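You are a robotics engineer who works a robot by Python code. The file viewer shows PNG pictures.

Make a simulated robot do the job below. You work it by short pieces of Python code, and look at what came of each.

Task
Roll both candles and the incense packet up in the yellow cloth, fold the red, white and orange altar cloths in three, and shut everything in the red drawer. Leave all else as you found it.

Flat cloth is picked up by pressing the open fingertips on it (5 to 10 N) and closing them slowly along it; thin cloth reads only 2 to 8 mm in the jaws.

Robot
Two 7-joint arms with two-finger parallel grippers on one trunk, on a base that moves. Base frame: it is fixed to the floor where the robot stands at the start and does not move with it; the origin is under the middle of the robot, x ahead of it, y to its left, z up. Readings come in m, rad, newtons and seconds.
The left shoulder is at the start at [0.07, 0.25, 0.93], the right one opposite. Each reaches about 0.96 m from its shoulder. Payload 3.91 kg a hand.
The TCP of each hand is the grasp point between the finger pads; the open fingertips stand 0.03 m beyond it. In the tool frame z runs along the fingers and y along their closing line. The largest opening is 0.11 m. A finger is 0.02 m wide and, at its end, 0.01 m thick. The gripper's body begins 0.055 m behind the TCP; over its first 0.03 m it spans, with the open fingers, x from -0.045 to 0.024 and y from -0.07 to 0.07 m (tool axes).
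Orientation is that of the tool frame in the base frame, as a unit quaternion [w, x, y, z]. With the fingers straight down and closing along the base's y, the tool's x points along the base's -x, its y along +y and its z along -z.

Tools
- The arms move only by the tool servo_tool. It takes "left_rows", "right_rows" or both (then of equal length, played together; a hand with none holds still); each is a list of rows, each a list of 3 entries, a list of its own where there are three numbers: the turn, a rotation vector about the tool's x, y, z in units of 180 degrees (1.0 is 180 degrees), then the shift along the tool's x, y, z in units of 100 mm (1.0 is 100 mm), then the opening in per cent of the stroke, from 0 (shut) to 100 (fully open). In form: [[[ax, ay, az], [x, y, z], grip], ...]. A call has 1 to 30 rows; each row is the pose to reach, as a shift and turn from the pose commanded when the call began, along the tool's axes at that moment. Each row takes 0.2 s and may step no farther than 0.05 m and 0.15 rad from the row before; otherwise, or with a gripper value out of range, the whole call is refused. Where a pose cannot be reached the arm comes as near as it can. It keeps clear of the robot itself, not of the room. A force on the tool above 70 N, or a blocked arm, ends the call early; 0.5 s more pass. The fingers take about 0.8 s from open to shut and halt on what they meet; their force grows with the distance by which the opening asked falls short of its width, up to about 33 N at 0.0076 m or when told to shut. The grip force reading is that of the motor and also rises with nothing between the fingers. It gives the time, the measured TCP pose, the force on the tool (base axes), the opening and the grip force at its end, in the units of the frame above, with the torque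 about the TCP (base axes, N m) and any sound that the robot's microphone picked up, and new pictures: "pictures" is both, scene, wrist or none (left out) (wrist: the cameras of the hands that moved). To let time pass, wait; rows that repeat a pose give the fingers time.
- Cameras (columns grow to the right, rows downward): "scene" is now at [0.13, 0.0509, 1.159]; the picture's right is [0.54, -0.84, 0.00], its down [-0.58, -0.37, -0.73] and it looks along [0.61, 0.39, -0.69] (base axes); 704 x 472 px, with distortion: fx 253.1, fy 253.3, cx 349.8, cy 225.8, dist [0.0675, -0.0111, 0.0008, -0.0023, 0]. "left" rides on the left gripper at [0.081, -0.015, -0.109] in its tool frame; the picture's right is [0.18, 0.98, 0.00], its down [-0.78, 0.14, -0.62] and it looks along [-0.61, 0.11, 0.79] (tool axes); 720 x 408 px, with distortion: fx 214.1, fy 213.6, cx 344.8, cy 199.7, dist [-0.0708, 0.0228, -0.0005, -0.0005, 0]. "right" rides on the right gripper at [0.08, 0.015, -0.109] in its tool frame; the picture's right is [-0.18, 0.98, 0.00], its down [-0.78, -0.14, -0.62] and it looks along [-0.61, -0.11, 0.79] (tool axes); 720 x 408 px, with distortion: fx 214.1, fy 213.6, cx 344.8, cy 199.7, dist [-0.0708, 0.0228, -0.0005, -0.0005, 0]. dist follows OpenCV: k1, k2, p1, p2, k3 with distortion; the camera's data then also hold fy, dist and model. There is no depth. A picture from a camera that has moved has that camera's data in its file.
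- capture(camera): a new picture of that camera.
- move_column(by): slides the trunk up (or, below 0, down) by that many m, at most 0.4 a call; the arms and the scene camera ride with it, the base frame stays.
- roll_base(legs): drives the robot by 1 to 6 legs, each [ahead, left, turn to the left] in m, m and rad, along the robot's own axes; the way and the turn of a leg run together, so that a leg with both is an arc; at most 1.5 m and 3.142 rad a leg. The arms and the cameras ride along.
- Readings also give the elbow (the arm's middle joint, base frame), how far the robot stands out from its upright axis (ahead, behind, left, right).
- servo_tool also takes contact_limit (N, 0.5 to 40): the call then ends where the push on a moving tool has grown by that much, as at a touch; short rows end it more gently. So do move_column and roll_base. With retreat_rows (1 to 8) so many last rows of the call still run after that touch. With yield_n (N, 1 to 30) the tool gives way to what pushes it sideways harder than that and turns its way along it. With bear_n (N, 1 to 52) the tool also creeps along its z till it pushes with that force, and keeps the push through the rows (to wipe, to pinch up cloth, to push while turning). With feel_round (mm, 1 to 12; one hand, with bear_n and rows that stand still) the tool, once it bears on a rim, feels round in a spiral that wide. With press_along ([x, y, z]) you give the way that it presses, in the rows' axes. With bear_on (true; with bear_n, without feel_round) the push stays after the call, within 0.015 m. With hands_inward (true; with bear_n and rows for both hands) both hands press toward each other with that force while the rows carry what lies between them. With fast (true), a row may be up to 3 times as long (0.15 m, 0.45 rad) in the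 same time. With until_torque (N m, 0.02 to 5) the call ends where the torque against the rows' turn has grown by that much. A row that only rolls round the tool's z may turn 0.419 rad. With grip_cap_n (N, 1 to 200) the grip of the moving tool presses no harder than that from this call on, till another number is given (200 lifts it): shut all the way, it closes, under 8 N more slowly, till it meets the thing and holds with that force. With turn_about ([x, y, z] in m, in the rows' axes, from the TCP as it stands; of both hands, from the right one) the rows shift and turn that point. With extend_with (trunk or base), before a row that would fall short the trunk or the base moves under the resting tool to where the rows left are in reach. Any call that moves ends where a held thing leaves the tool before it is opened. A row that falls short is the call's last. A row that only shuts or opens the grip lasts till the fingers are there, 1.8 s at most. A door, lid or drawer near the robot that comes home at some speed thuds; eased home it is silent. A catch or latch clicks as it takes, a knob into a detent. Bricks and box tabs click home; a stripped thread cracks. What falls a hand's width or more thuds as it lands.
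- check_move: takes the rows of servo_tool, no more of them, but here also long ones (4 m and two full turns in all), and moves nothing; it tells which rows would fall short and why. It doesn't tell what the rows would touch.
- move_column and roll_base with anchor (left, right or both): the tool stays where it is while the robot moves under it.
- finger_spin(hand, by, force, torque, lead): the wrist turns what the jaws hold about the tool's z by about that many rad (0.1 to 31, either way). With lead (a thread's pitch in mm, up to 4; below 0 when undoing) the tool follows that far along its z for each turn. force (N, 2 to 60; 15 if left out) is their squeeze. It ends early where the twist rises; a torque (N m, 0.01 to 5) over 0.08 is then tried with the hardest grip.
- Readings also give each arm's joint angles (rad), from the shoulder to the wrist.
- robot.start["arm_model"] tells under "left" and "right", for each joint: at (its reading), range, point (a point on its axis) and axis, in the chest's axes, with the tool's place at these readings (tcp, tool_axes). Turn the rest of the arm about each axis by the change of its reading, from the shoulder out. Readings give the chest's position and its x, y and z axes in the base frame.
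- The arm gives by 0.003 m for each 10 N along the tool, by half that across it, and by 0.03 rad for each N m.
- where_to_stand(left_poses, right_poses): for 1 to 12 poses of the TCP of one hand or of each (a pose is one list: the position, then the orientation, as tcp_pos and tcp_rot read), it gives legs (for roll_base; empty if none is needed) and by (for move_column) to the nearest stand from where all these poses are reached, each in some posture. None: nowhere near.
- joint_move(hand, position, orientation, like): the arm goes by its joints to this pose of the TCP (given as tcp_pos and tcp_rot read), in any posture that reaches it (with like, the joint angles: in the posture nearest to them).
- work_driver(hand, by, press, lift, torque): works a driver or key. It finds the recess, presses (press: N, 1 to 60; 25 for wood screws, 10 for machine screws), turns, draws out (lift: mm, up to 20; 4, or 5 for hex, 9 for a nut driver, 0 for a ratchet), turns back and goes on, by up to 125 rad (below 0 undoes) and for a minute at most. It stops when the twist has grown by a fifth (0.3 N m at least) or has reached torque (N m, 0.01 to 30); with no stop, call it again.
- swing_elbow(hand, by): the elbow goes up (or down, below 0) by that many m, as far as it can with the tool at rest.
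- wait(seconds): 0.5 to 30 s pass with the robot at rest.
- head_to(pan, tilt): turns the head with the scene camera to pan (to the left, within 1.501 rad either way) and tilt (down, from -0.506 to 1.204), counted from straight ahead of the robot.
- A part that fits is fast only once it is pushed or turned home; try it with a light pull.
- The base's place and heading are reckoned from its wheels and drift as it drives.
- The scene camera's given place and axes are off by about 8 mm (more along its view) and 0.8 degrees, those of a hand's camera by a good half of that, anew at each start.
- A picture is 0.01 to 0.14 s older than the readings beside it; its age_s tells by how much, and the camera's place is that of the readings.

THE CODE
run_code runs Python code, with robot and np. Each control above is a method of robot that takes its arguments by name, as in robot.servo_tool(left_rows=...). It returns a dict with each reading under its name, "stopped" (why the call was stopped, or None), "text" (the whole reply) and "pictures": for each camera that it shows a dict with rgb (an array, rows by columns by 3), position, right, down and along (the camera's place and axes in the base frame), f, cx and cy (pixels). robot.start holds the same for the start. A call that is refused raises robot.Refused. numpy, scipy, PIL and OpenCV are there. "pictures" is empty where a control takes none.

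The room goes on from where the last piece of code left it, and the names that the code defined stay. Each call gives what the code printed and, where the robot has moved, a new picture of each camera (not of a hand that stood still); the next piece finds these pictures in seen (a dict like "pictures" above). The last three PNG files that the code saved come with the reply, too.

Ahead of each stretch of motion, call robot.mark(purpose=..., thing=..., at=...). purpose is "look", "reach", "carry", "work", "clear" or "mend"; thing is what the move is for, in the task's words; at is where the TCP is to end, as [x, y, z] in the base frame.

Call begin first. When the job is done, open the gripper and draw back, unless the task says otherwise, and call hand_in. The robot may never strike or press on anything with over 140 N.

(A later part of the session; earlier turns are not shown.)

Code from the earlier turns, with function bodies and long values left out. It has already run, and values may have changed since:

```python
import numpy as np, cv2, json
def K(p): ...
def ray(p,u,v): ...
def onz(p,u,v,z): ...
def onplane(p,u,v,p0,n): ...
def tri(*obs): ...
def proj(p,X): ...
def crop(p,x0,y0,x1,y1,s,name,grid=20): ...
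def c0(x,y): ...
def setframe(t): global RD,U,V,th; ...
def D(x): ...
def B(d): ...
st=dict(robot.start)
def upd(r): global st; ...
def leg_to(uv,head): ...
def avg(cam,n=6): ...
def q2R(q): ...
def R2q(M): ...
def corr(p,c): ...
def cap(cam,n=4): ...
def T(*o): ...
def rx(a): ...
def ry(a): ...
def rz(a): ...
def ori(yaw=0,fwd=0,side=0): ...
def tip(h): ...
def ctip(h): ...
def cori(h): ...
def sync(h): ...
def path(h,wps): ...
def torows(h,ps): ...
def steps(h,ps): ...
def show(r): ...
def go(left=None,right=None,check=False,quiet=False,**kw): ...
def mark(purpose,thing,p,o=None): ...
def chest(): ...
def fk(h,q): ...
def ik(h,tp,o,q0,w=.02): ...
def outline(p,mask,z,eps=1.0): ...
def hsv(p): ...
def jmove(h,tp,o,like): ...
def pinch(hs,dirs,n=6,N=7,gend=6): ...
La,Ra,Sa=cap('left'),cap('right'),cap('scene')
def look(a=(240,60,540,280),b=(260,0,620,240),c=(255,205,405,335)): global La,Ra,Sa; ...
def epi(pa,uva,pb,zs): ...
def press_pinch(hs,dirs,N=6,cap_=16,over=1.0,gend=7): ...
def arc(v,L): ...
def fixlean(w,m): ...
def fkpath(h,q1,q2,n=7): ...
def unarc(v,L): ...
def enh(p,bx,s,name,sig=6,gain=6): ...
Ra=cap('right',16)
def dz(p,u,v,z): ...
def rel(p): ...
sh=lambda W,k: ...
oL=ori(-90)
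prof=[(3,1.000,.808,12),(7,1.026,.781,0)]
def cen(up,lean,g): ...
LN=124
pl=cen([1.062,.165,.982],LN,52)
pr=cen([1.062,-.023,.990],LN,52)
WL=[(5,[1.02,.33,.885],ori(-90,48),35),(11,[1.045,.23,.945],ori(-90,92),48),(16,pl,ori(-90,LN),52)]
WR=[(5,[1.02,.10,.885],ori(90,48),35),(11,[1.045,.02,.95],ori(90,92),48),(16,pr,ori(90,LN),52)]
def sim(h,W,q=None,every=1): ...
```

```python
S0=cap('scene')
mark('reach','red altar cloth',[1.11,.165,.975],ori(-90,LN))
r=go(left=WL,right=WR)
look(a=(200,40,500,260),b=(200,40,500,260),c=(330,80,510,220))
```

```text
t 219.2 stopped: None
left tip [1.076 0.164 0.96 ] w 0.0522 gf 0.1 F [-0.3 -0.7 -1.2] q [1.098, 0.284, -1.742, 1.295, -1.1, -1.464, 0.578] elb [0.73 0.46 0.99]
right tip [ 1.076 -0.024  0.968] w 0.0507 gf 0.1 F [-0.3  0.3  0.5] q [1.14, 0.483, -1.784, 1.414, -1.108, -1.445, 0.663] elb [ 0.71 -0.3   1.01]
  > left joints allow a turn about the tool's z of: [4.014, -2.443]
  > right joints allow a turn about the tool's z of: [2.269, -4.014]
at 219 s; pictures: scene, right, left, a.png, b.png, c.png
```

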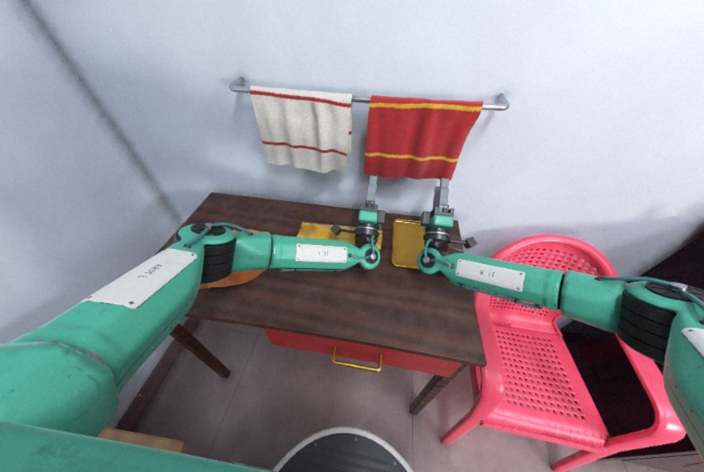

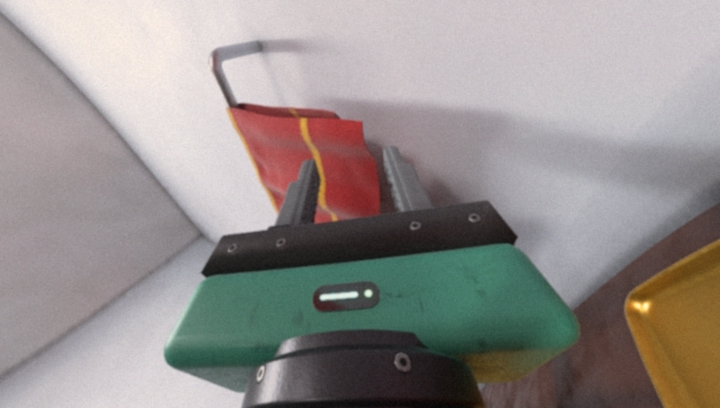

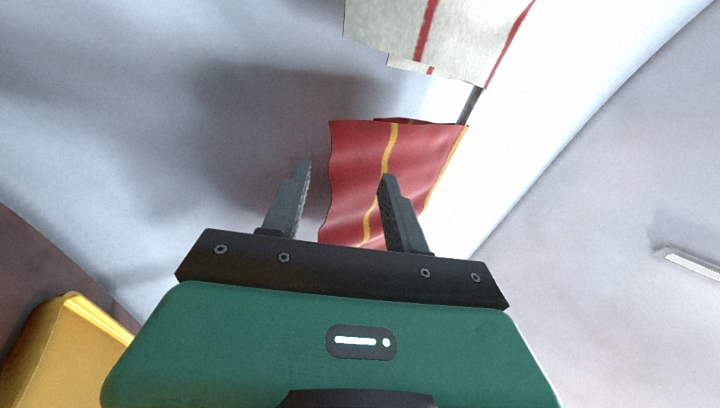

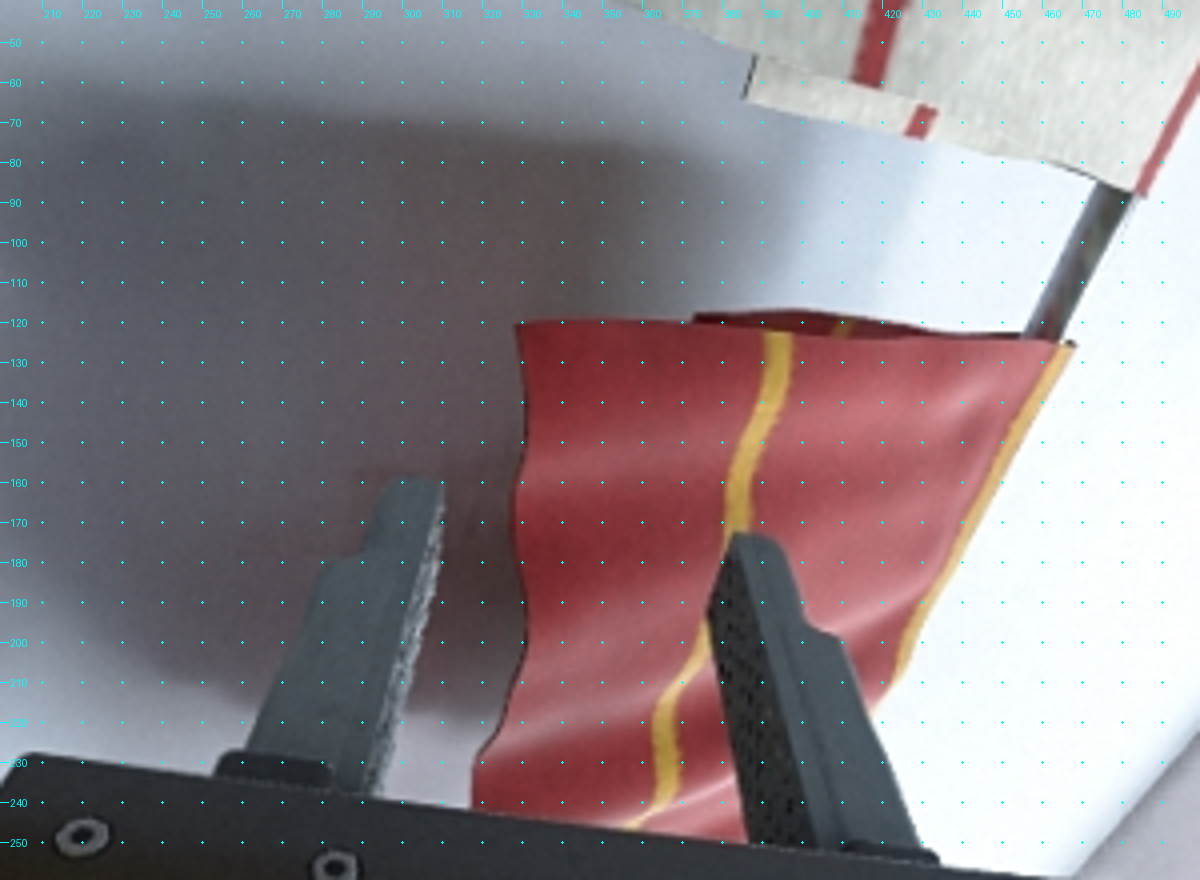

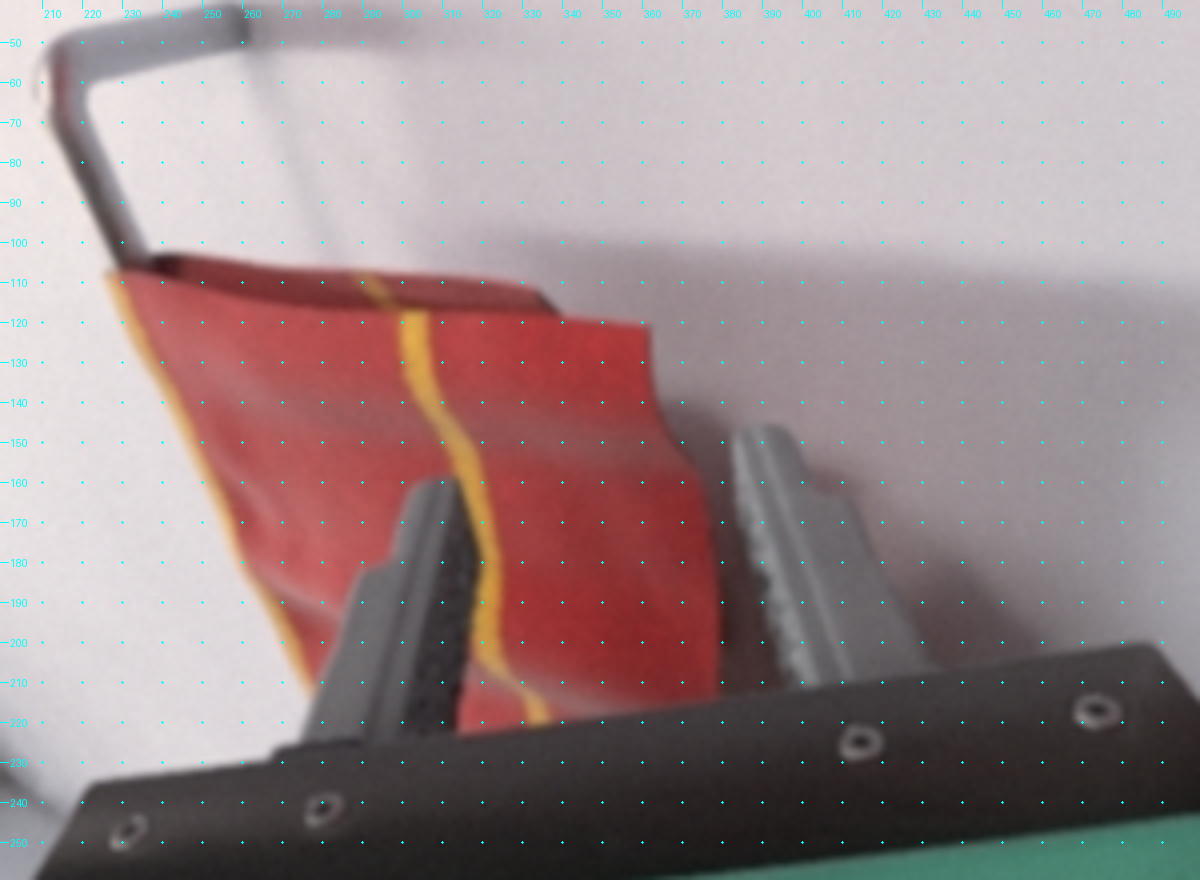

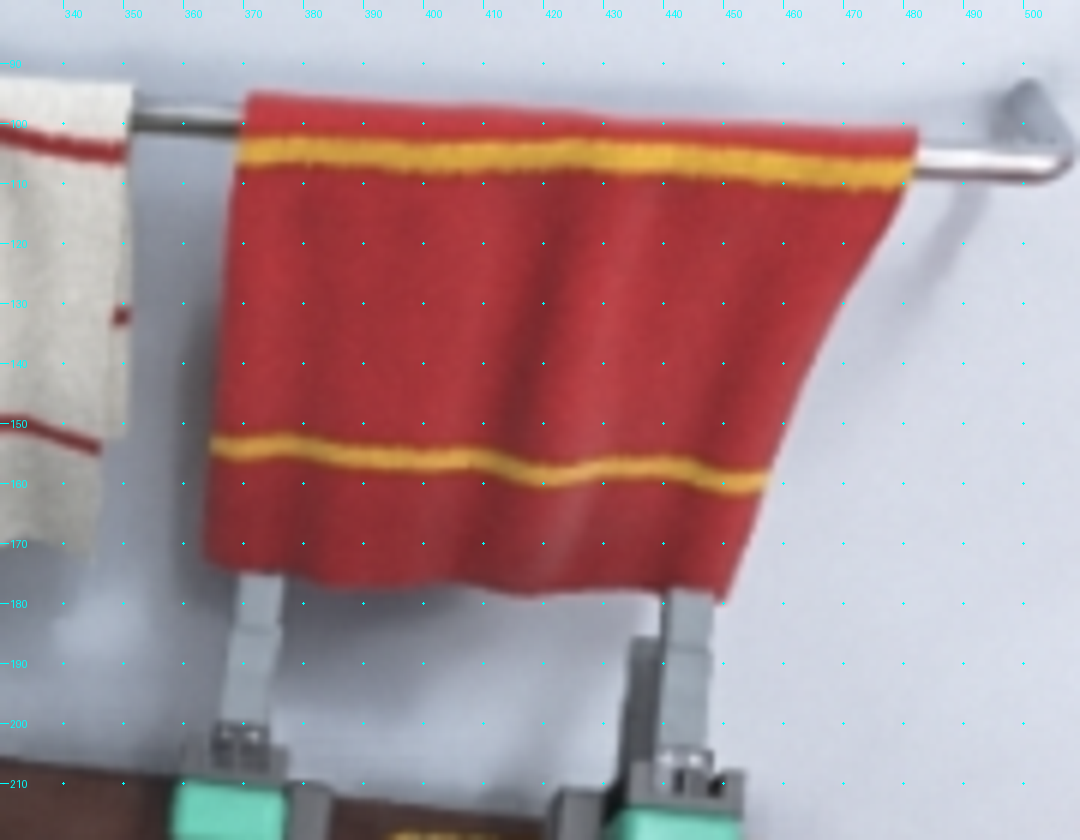

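```python
print('L corner',T((La,328,120.5),(Sa,363.5,173.5)),'stripe',T((La,394,122.5),(Sa,364.5,153.5)),'top stripe',T((La,464,125.5),(Sa,369,105)))
print('R corner',T((Ra,362,121),(Sa,450.3,180)),'stripe',T((Ra,303,117),(Sa,457.5,160)),'top stripe',T((Ra,228,107.5),(Sa,481,108)))
def onv(p,x,y,v): return D(onplane(p,x,y,B([0,v,0]),B([0,1,0])))
def onu(p,x,y,u): return D(onplane(p,x,y,B([u,0,0]),B([1,0,0])))
print('back L',onv(La,373,118,.19),onu(La,373,118,1.125),' back R',onv(Ra,334,112,-.052),onu(Ra,334,112,1.125))
for u0 in(1.10,1.11,1.12): print(u0,'hem L',[onu(La,*a,u0) for a in[(331,145),(328,165)]],'hem R',[onu(Ra,*a,u0) for a in[(366,143),(375,162)]])
print('fingers L',onv(La,310,160,.174),onv(La,383,173,.174),' R',onv(Ra,314,159,-.034),onv(Ra,383,146,-.034))
```

```text
L corner (array([1.101, 0.195, 0.957]), [0.0004, 0.0004]) stripe (array([1.098, 0.194, 1.025]), [0.0005, 0.0005]) top stripe (array([1.096, 0.19 , 1.153]), [0.0009, 0.0009])
R corner (array([ 1.096, -0.049,  0.966]), [0.0025, 0.0025]) stripe (array([ 1.097, -0.05 ,  1.029]), [0.0014, 0.0014]) top stripe (array([ 1.098, -0.059,  1.16 ]), [0.0006, 0.0006])
back L [1.12  0.19  1.019] [1.125 0.188 1.024]  back R [ 1.1   -0.052  0.993] [ 1.125 -0.043  1.015]
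1.1 hem L [array([1.1  , 0.176, 0.962]), array([1.1  , 0.158, 0.962])] hem R [array([ 1.1  , -0.026,  0.967]), array([ 1.1  , -0.009,  0.96 ])]
1.11 hem L [array([1.11 , 0.171, 0.969]), array([1.11 , 0.152, 0.969])] hem R [array([ 1.11 , -0.021,  0.973]), array([ 1.11 , -0.003,  0.966])]
1.12 hem L [array([1.12 , 0.166, 0.976]), array([1.12 , 0.145, 0.976])] hem R [array([ 1.12 , -0.016,  0.979]), array([1.12 , 0.004, 0.972])]
fingers L [1.086 0.174 0.937] [1.055 0.174 0.98 ]  R [ 1.053 -0.034  0.982] [ 1.083 -0.034  0.942]
at 219 s; pictures: none, as the robot has not moved
```

```python
ul=[1.116,.165,.987];ur=[1.116,-.023,1.000]
WL=[(4,cen(ul,LN,52),None,52),(8,cen(ul,LN,8),None,8),(9,cen(ul,LN,2),None,0)]
WR=[(4,cen(ur,LN,52),None,52),(8,cen(ur,LN,8),None,8),(9,cen(ur,LN,2),None,0)]
r=go(left=WL,right=WR,grip_cap_n=14)
look(a=(270,90,450,230),b=(260,80,440,220),c=(330,80,510,220))
```

```text
t 221.7 stopped: None
left tip [1.116 0.165 0.987] w 0.0204 gf 0.1 F [-0.2 -0.8 -1.2] q [1.152, 0.255, -1.726, 1.201, -1.065, -1.389, 0.618] elb [0.74 0.45 1.01]
right tip [ 1.116 -0.024  0.999] w 0.0189 gf 0.1 F [ 0.1 -0.1 -0.1] q [1.199, 0.449, -1.766, 1.328, -1.066, -1.374, 0.7] elb [ 0.72 -0.29  1.03]
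  > left joints allow a turn about the tool's z of: [4.014, -2.443]
  > right joints allow a turn about the tool's z of: [2.269, -4.014]
at 222 s; pictures: scene, right, left, a.png, b.png, c.png
```

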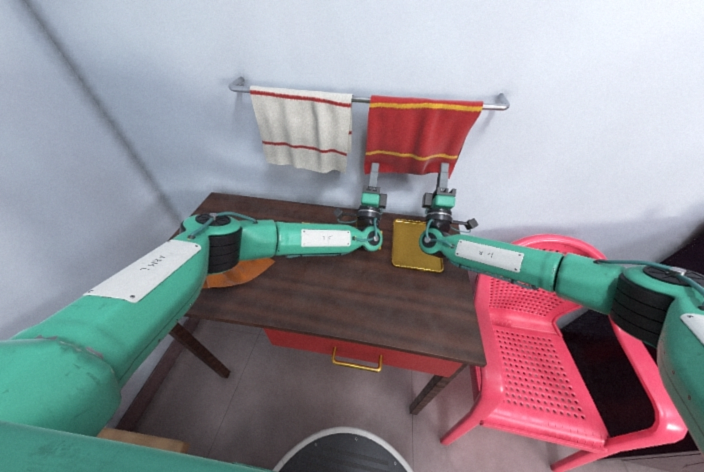

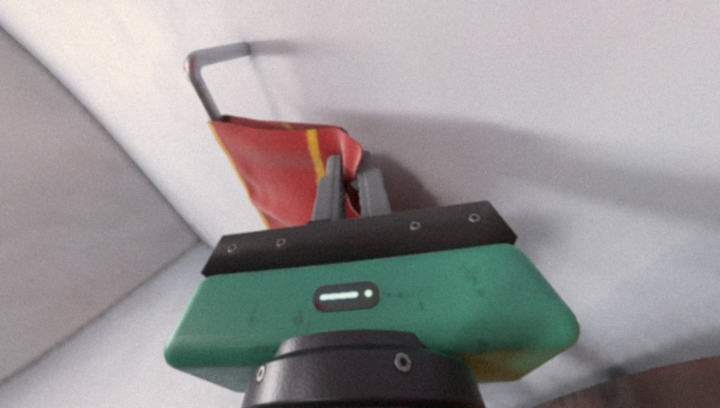

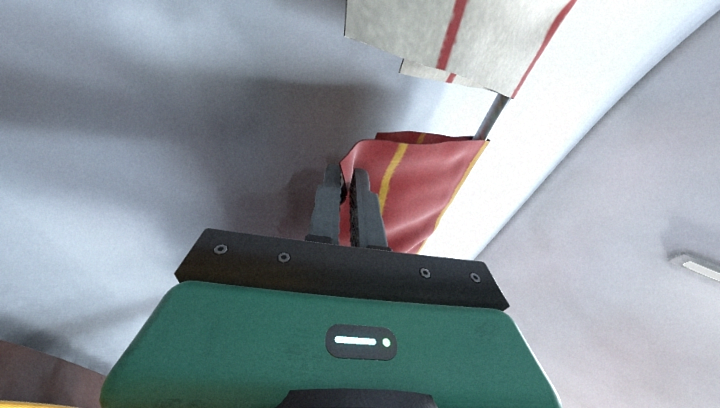

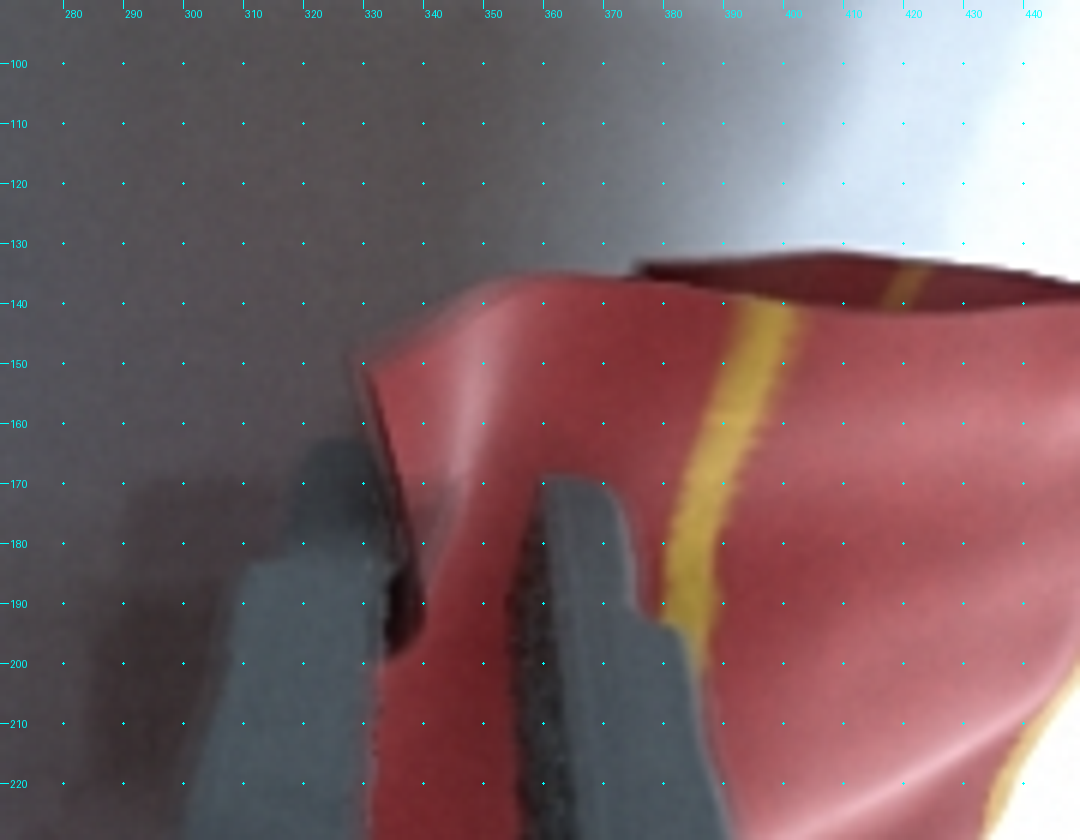

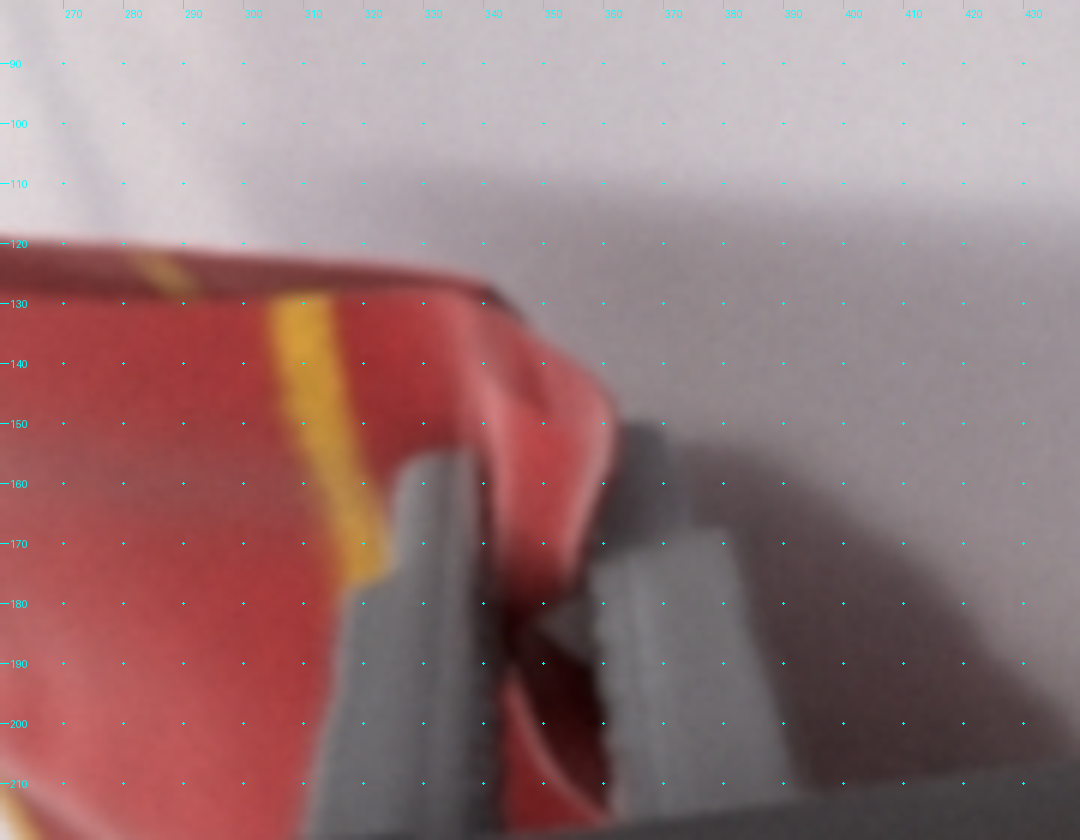

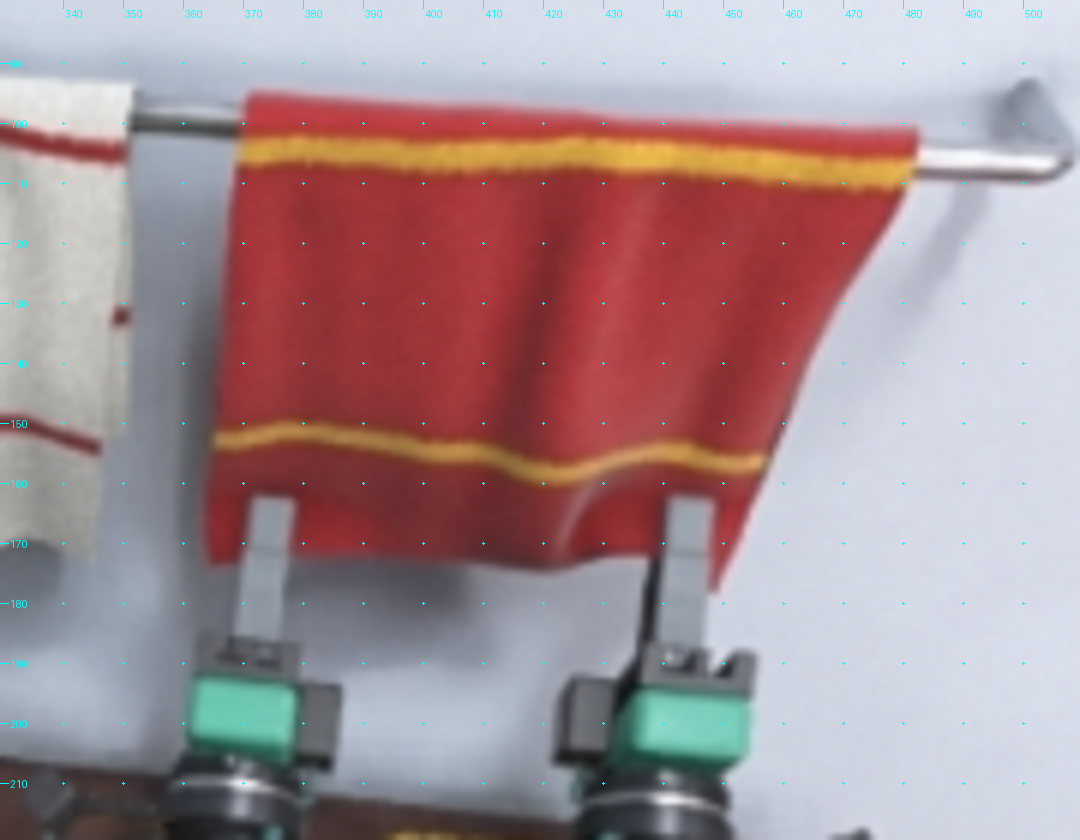

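```python
r=go(left=[(2,None,None,0)],right=[(2,None,None,0)],grip_cap_n=14)
look(a=(270,90,450,230),b=(260,80,440,220),c=None)
```

```text
t 224.0 stopped: None
left tip [1.116 0.165 0.986] w 0.0019 gf 13.4 F [-0.3 -0.6 -1.1] q [1.152, 0.253, -1.726, 1.196, -1.07, -1.389, 0.62] elb [0.74 0.45 1.01]
right tip [ 1.116 -0.024  1.   ] w 0.0096 gf 16.0 F [-0.3 -0.1  0. ] q [1.201, 0.454, -1.766, 1.333, -1.063, -1.367, 0.695] elb [ 0.72 -0.29  1.03]
  > left joints allow a turn about the tool's z of: [4.014, -2.443]
  > right joints allow a turn about the tool's z of: [2.269, -4.014]
at 224 s; pictures: scene, left, a.png, b.png
```

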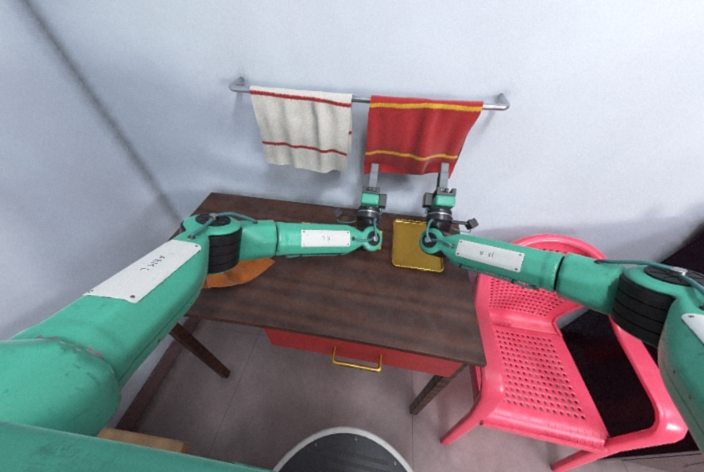

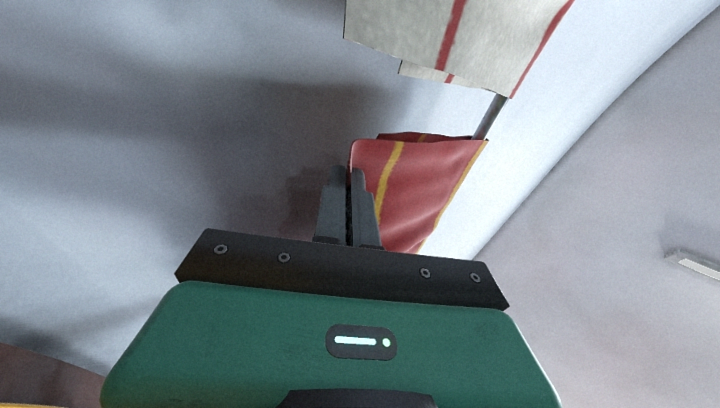

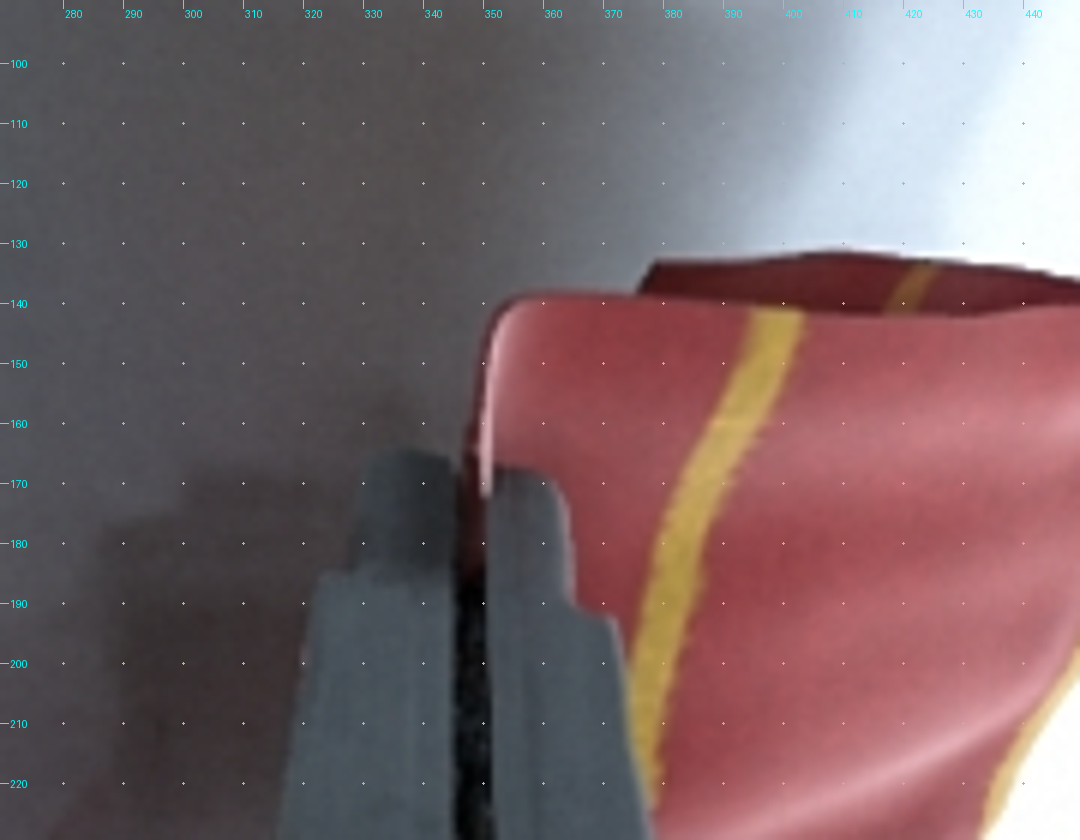

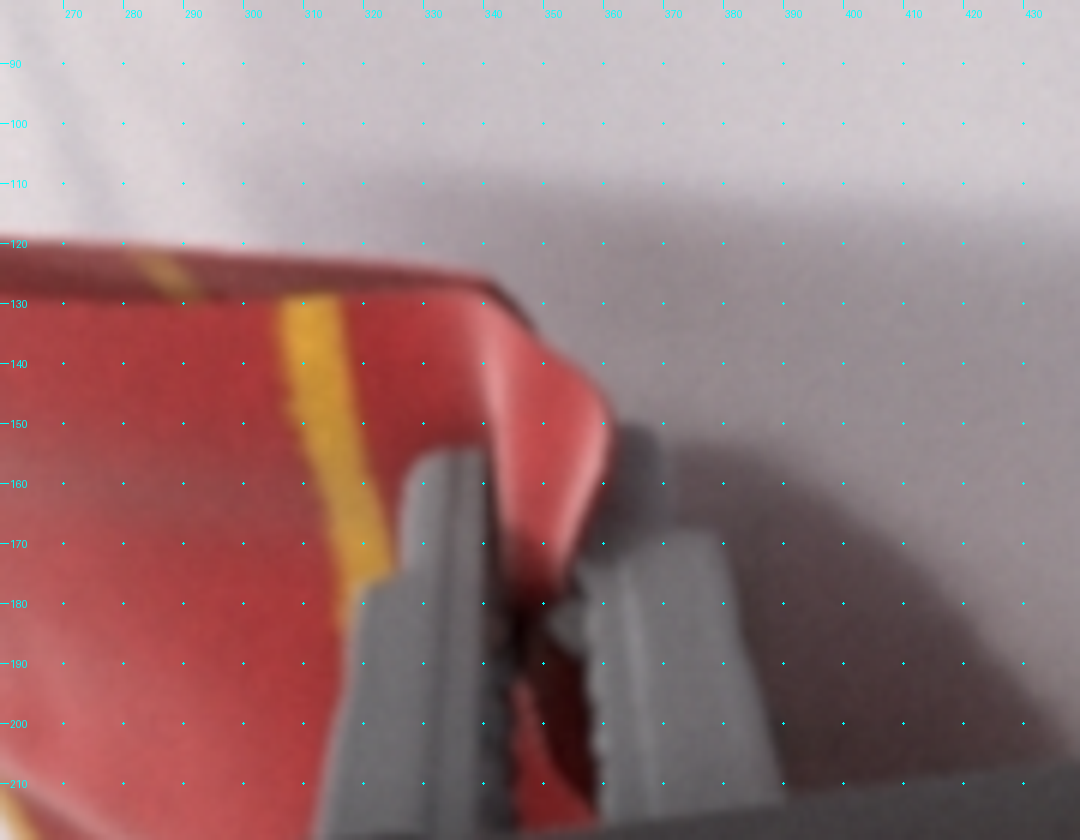

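```python
prof=[(3,1.075,.992,120),(7,1.00,1.04,106),(11,.925,1.115,86),(15,.85,1.155,64),(19,.795,1.16,50)]
WL=[(t,[u,.165,z],ori(-90,l_),0) for (t,u,z,l_) in prof]
WR=[(t,[u,-.023,z+.012*(1-(t-3)/16)],ori(90,l_),0) for (t,u,z,l_) in prof]
go(left=WL,right=WR,check=True)
sim('left',WL,every=4);sim('right',WR,every=4)
```

```text
left steps 0.03 0.096
right steps 0.03 0.096
every row is in reach
l 4 [1.058 0.165 0.999] [ 1.151  0.37  -1.704  1.53  -0.935 -1.427  0.406] 0.0 elb [0.732 0.493 1.013] wr [0.861 0.165 0.9  ]
l 8 [0.981 0.165 1.058] [ 1.22   0.475 -1.61   1.976 -0.562 -1.535  0.069] 0.0 elb [0.729 0.532 1.045] wr [0.765 0.165 1.015]
l 12 [0.906 0.165 1.128] [ 1.336  0.45  -1.365  2.262  0.02  -1.812 -0.178] 0.0 elb [0.746 0.523 1.089] wr [0.689 0.165 1.164]
l 16 [0.832 0.165 1.157] [ 1.674  0.423 -1.343  2.336  0.761 -1.957  0.075] 0.0 elb [0.757 0.513 1.214] wr [0.641 0.165 1.265]
r 4 [ 1.058 -0.023  1.01 ] [ 1.213  0.571 -1.761  1.644 -0.933 -1.385  0.5  ] 0.0 elb [ 0.706 -0.332  1.044] wr [ 0.861 -0.023  0.912]
r 8 [ 0.981 -0.023  1.066] [ 1.317  0.713 -1.7    2.086 -0.535 -1.441  0.185] 0.0 elb [ 0.687 -0.379  1.087] wr [ 0.765 -0.023  1.024]
r 12 [ 0.906 -0.023  1.133] [ 1.509  0.757 -1.505  2.381  0.148 -1.625 -0.043] 0.0 elb [ 0.686 -0.393  1.151] wr [ 0.689 -0.023  1.17 ]
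r 16 [ 0.832 -0.023  1.159] [ 1.641  0.721 -1.272  2.461  0.794 -1.828 -0.058] 0.0 elb [ 0.694 -0.383  1.197] wr [ 0.641 -0.023  1.267]
r 17 [ 0.815 -0.023  1.159] [ 1.661  0.704 -1.232  2.463  0.914 -1.871 -0.038] 0.033 elb [ 0.697 -0.378  1.204] wr [ 0.633 -0.021  1.282]
r 18 [ 0.801 -0.023  1.16 ] [ 1.675  0.694 -1.196  2.463  1.018 -1.9   -0.02 ] 0.037 elb [ 0.699 -0.374  1.209] wr [ 0.627 -0.021  1.294]
at 224 s; pictures: scene
```

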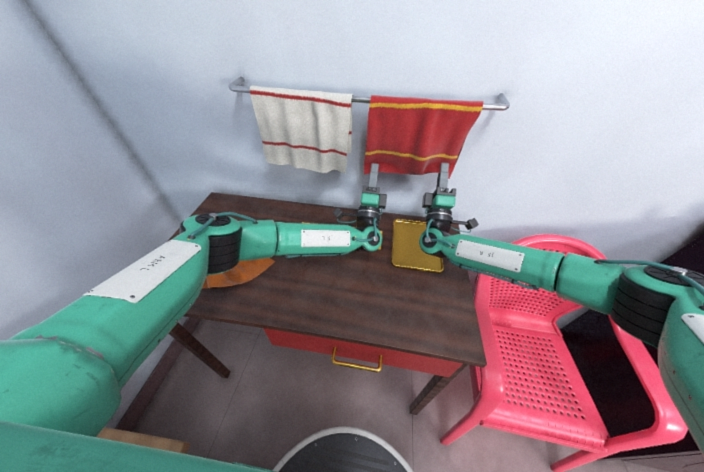

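```python
prof=[(3,1.075,.992,120),(7,1.00,1.04,106),(11,.925,1.115,86),(16,.845,1.15,62)]
WL=[(t,[u,.165,z],ori(-90,l_),0) for (t,u,z,l_) in prof]
WR=[(t,[u,-.023,z+.012*(1-(t-3)/13)],ori(90,l_),0) for (t,u,z,l_) in prof]
mark('carry','red altar cloth',WL[-1][1],WL[-1][2])
r=go(left=WL,right=WR,grip_cap_n=20)
look(a=(160,0,560,300),b=(160,0,560,300),c=None)
```

```text
t 228.4 stopped: None
left tip [0.844 0.165 1.15 ] w 0.0019 gf 19.6 F [-0.  -0.7  0.2] q [1.527, 0.396, -1.246, 2.327, 0.609, -2.018, -0.058] elb [0.76 0.51 1.16]
right tip [ 0.844 -0.023  1.15 ] w 0.0092 gf 19.4 F [-0.1 -0.5 -0.2] q [1.588, 0.731, -1.271, 2.457, 0.71, -1.81, -0.084] elb [ 0.69 -0.38  1.18]
  > left joints allow a turn about the tool's z of: [4.014, -2.967]
  > right joints allow a turn about the tool's z of: [3.316, -3.665]
at 229 s; pictures: scene, right, left, a.png, b.png
```

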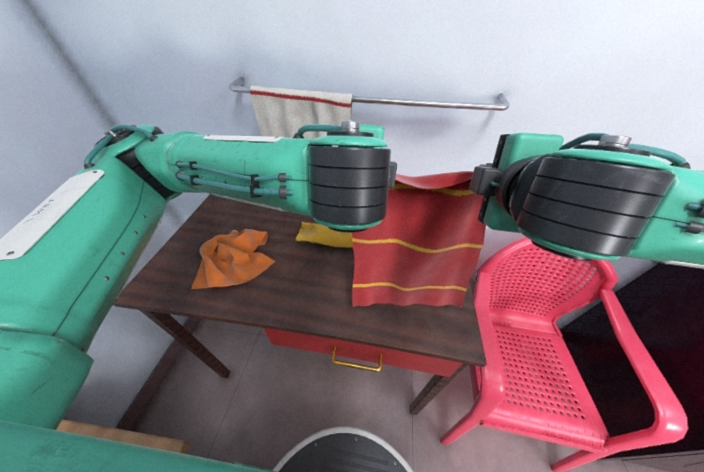

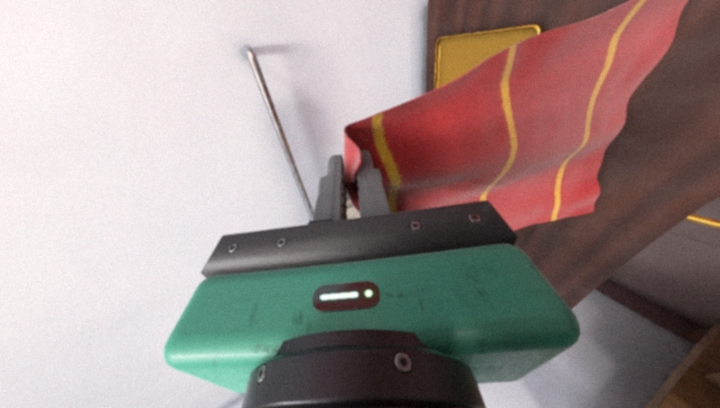

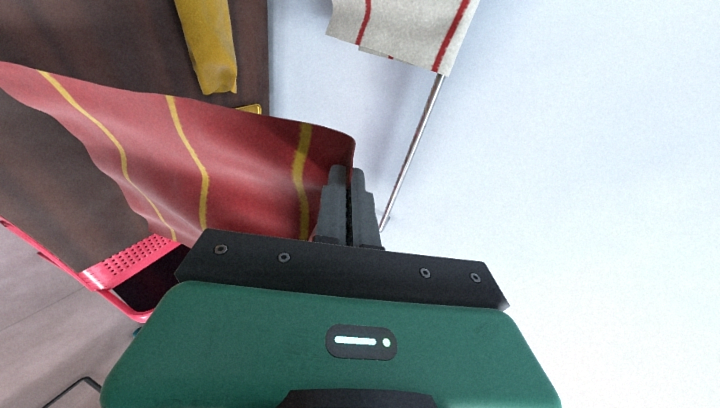

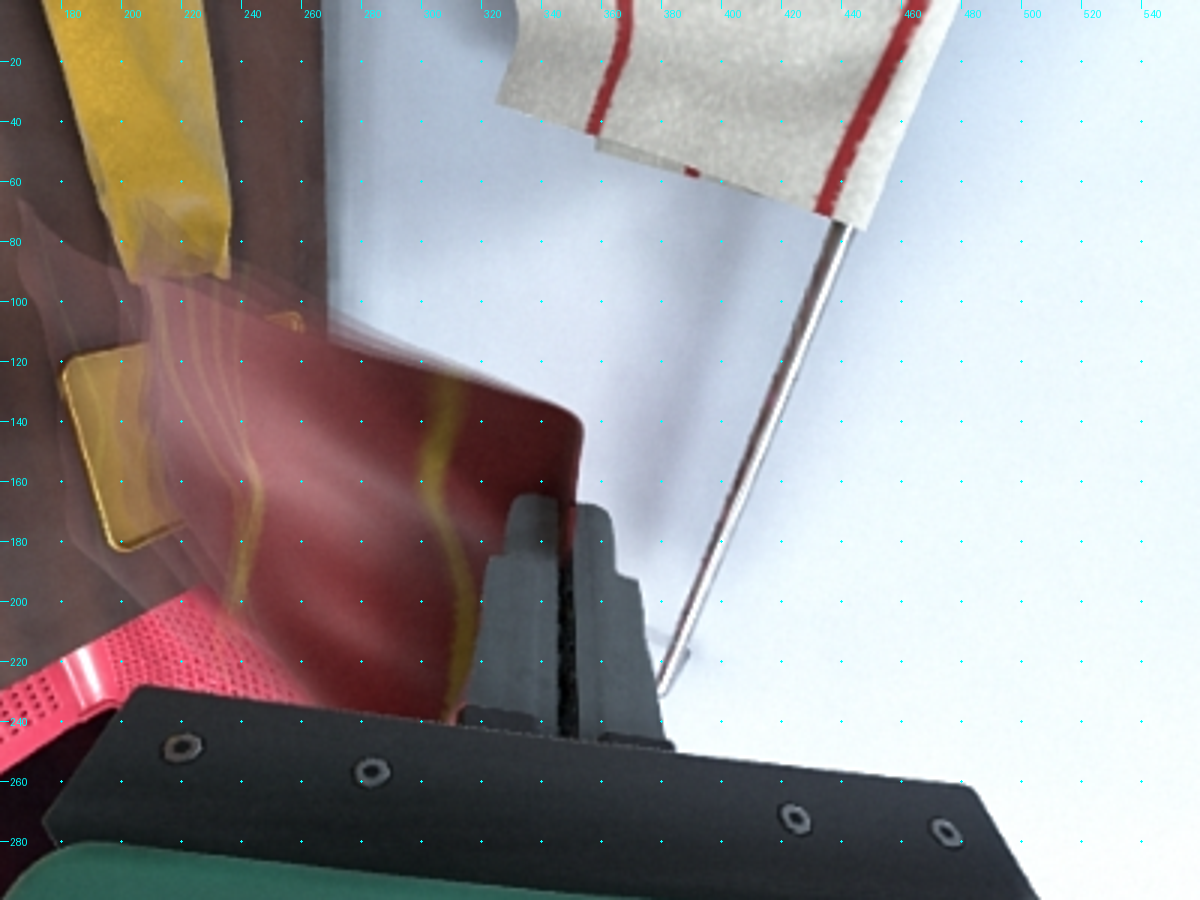

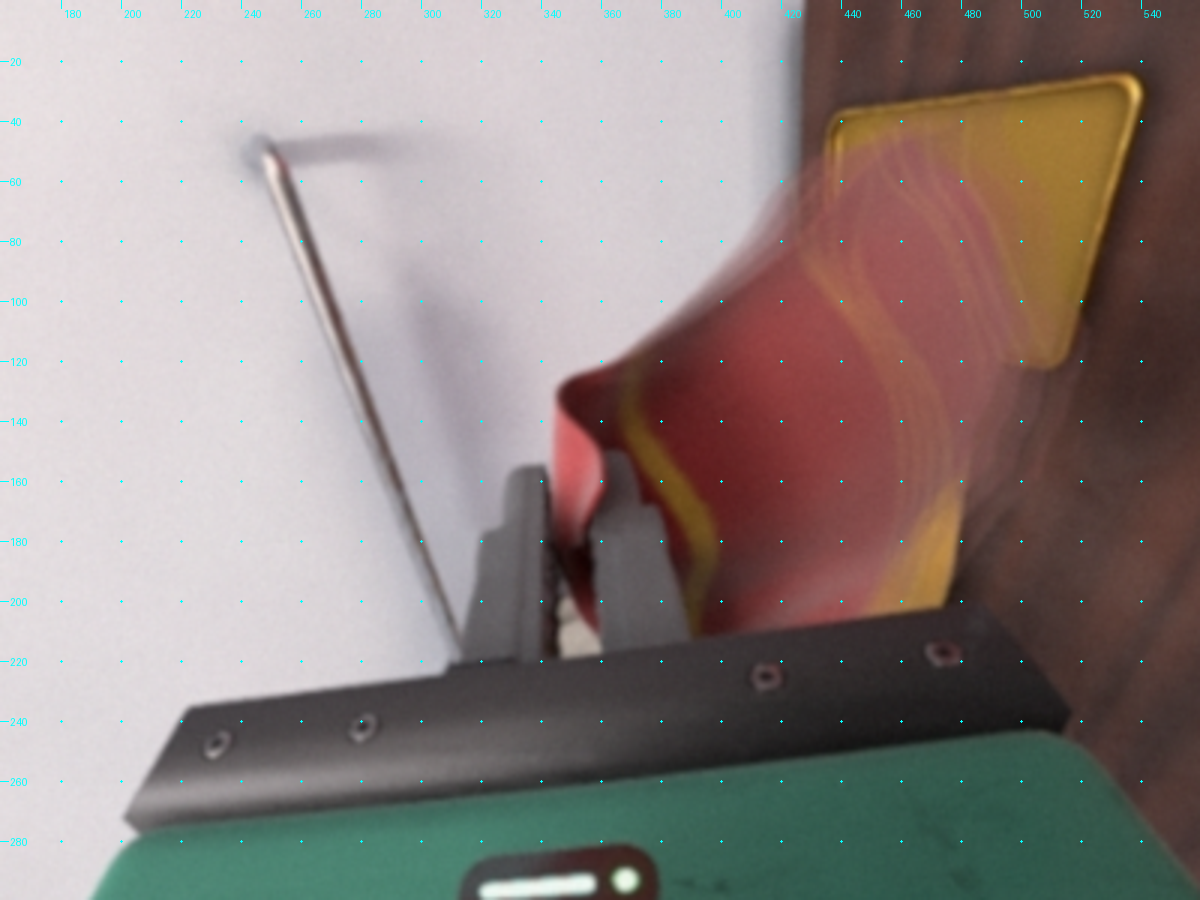

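```python
import time
time.sleep(2)
look(a=(40,0,440,300),b=(300,0,700,300),c=(330,150,510,330))
```

```text
at 232 s; pictures: a.png, b.png, c.png
```

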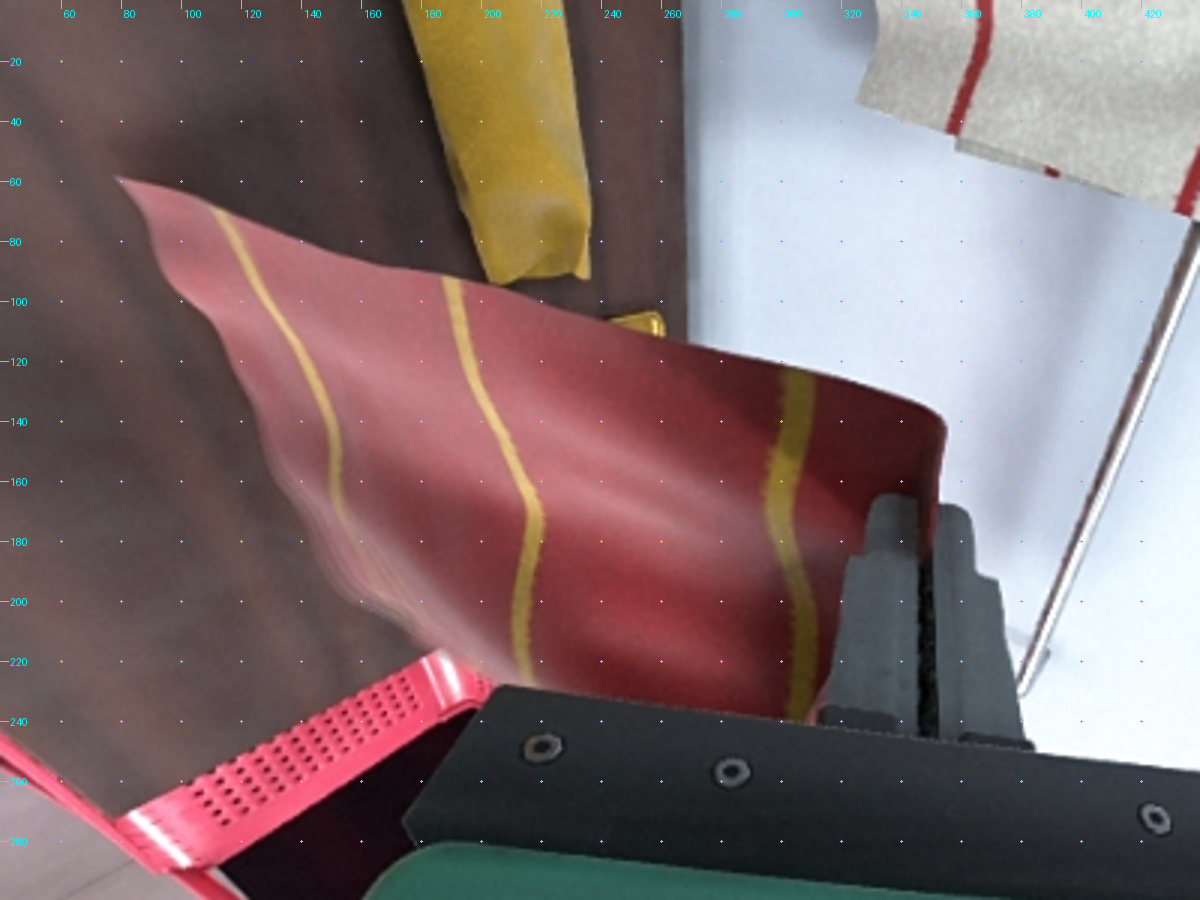

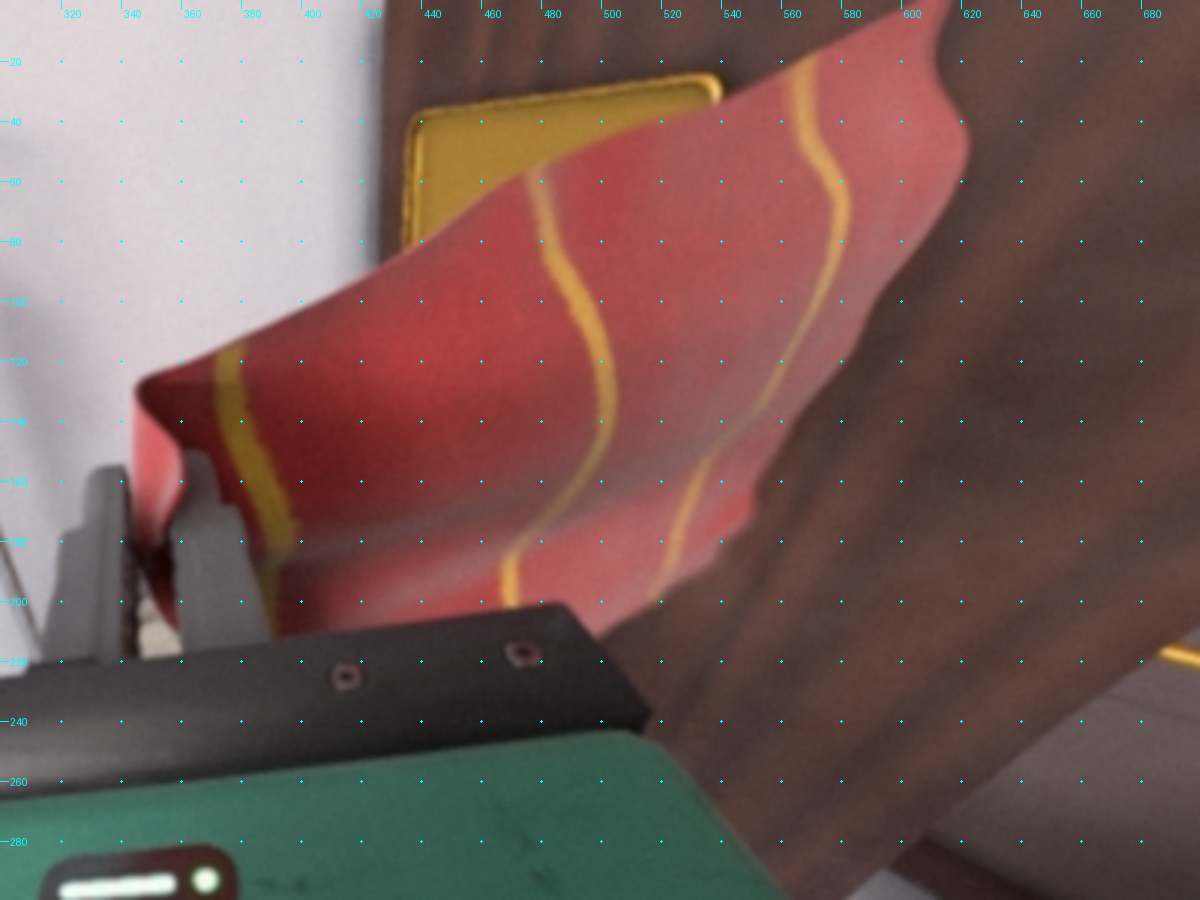

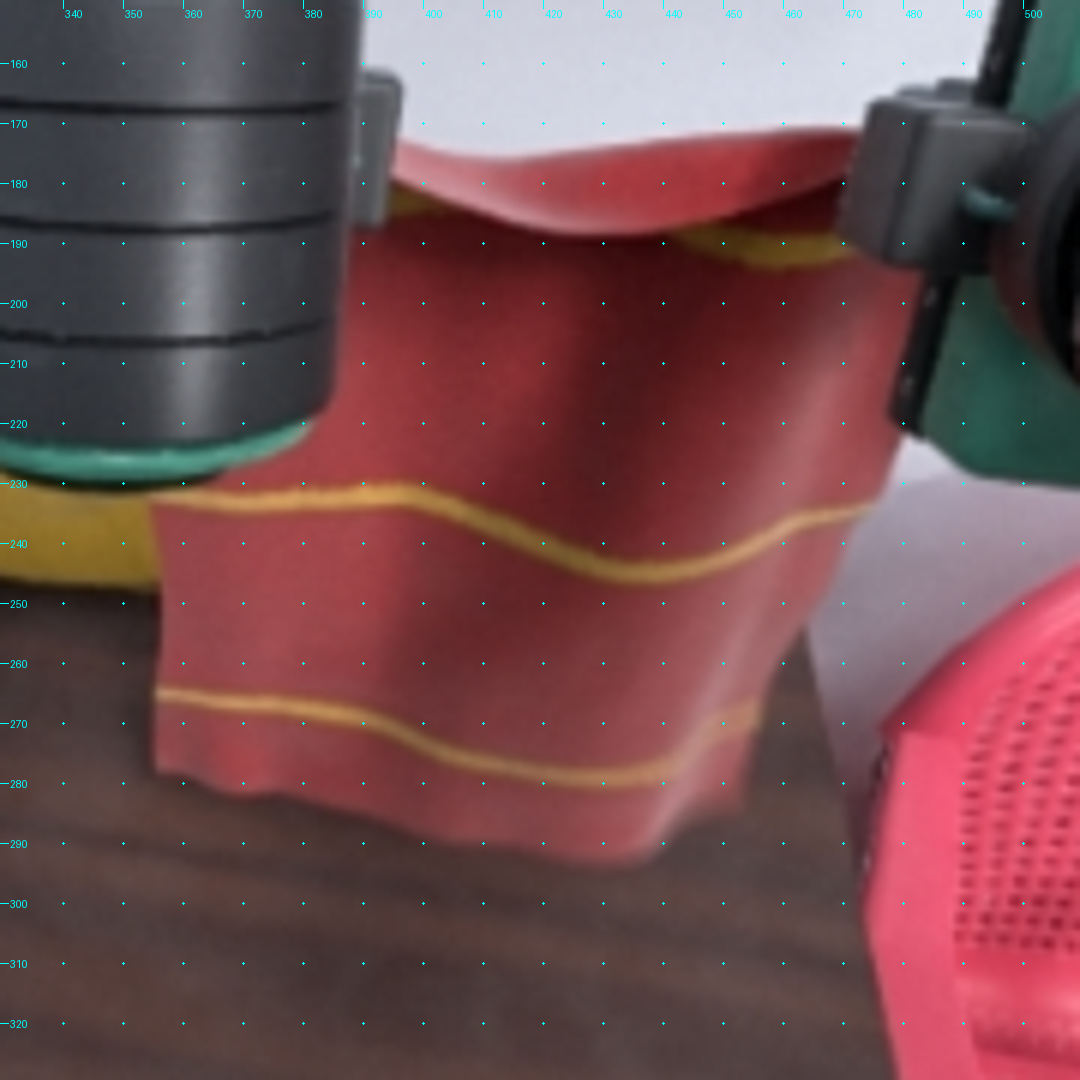

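```python
print(T((La,78.5,58.5),(Sa,355,278)),T((La,112,69),(Sa,355.5,265)),T((La,190,92),(Sa,354.5,232)))
print(T((Ra,568,17),(Sa,455,268)),T((Ra,478,55),(Sa,475.5,234.5)))
```

```text
(array([0.823, 0.179, 0.822]), [0.0028, 0.0028]) (array([0.83 , 0.18 , 0.869]), [0.0027, 0.0027]) (array([0.841, 0.184, 0.98 ]), [0.0001, 0.0001])
(array([ 0.859, -0.069,  0.868]), [0.0078, 0.0078]) (array([ 0.854, -0.065,  1.003]), [0.0019, 0.0019])
at 232 s; pictures: none, as the robot has not moved
```

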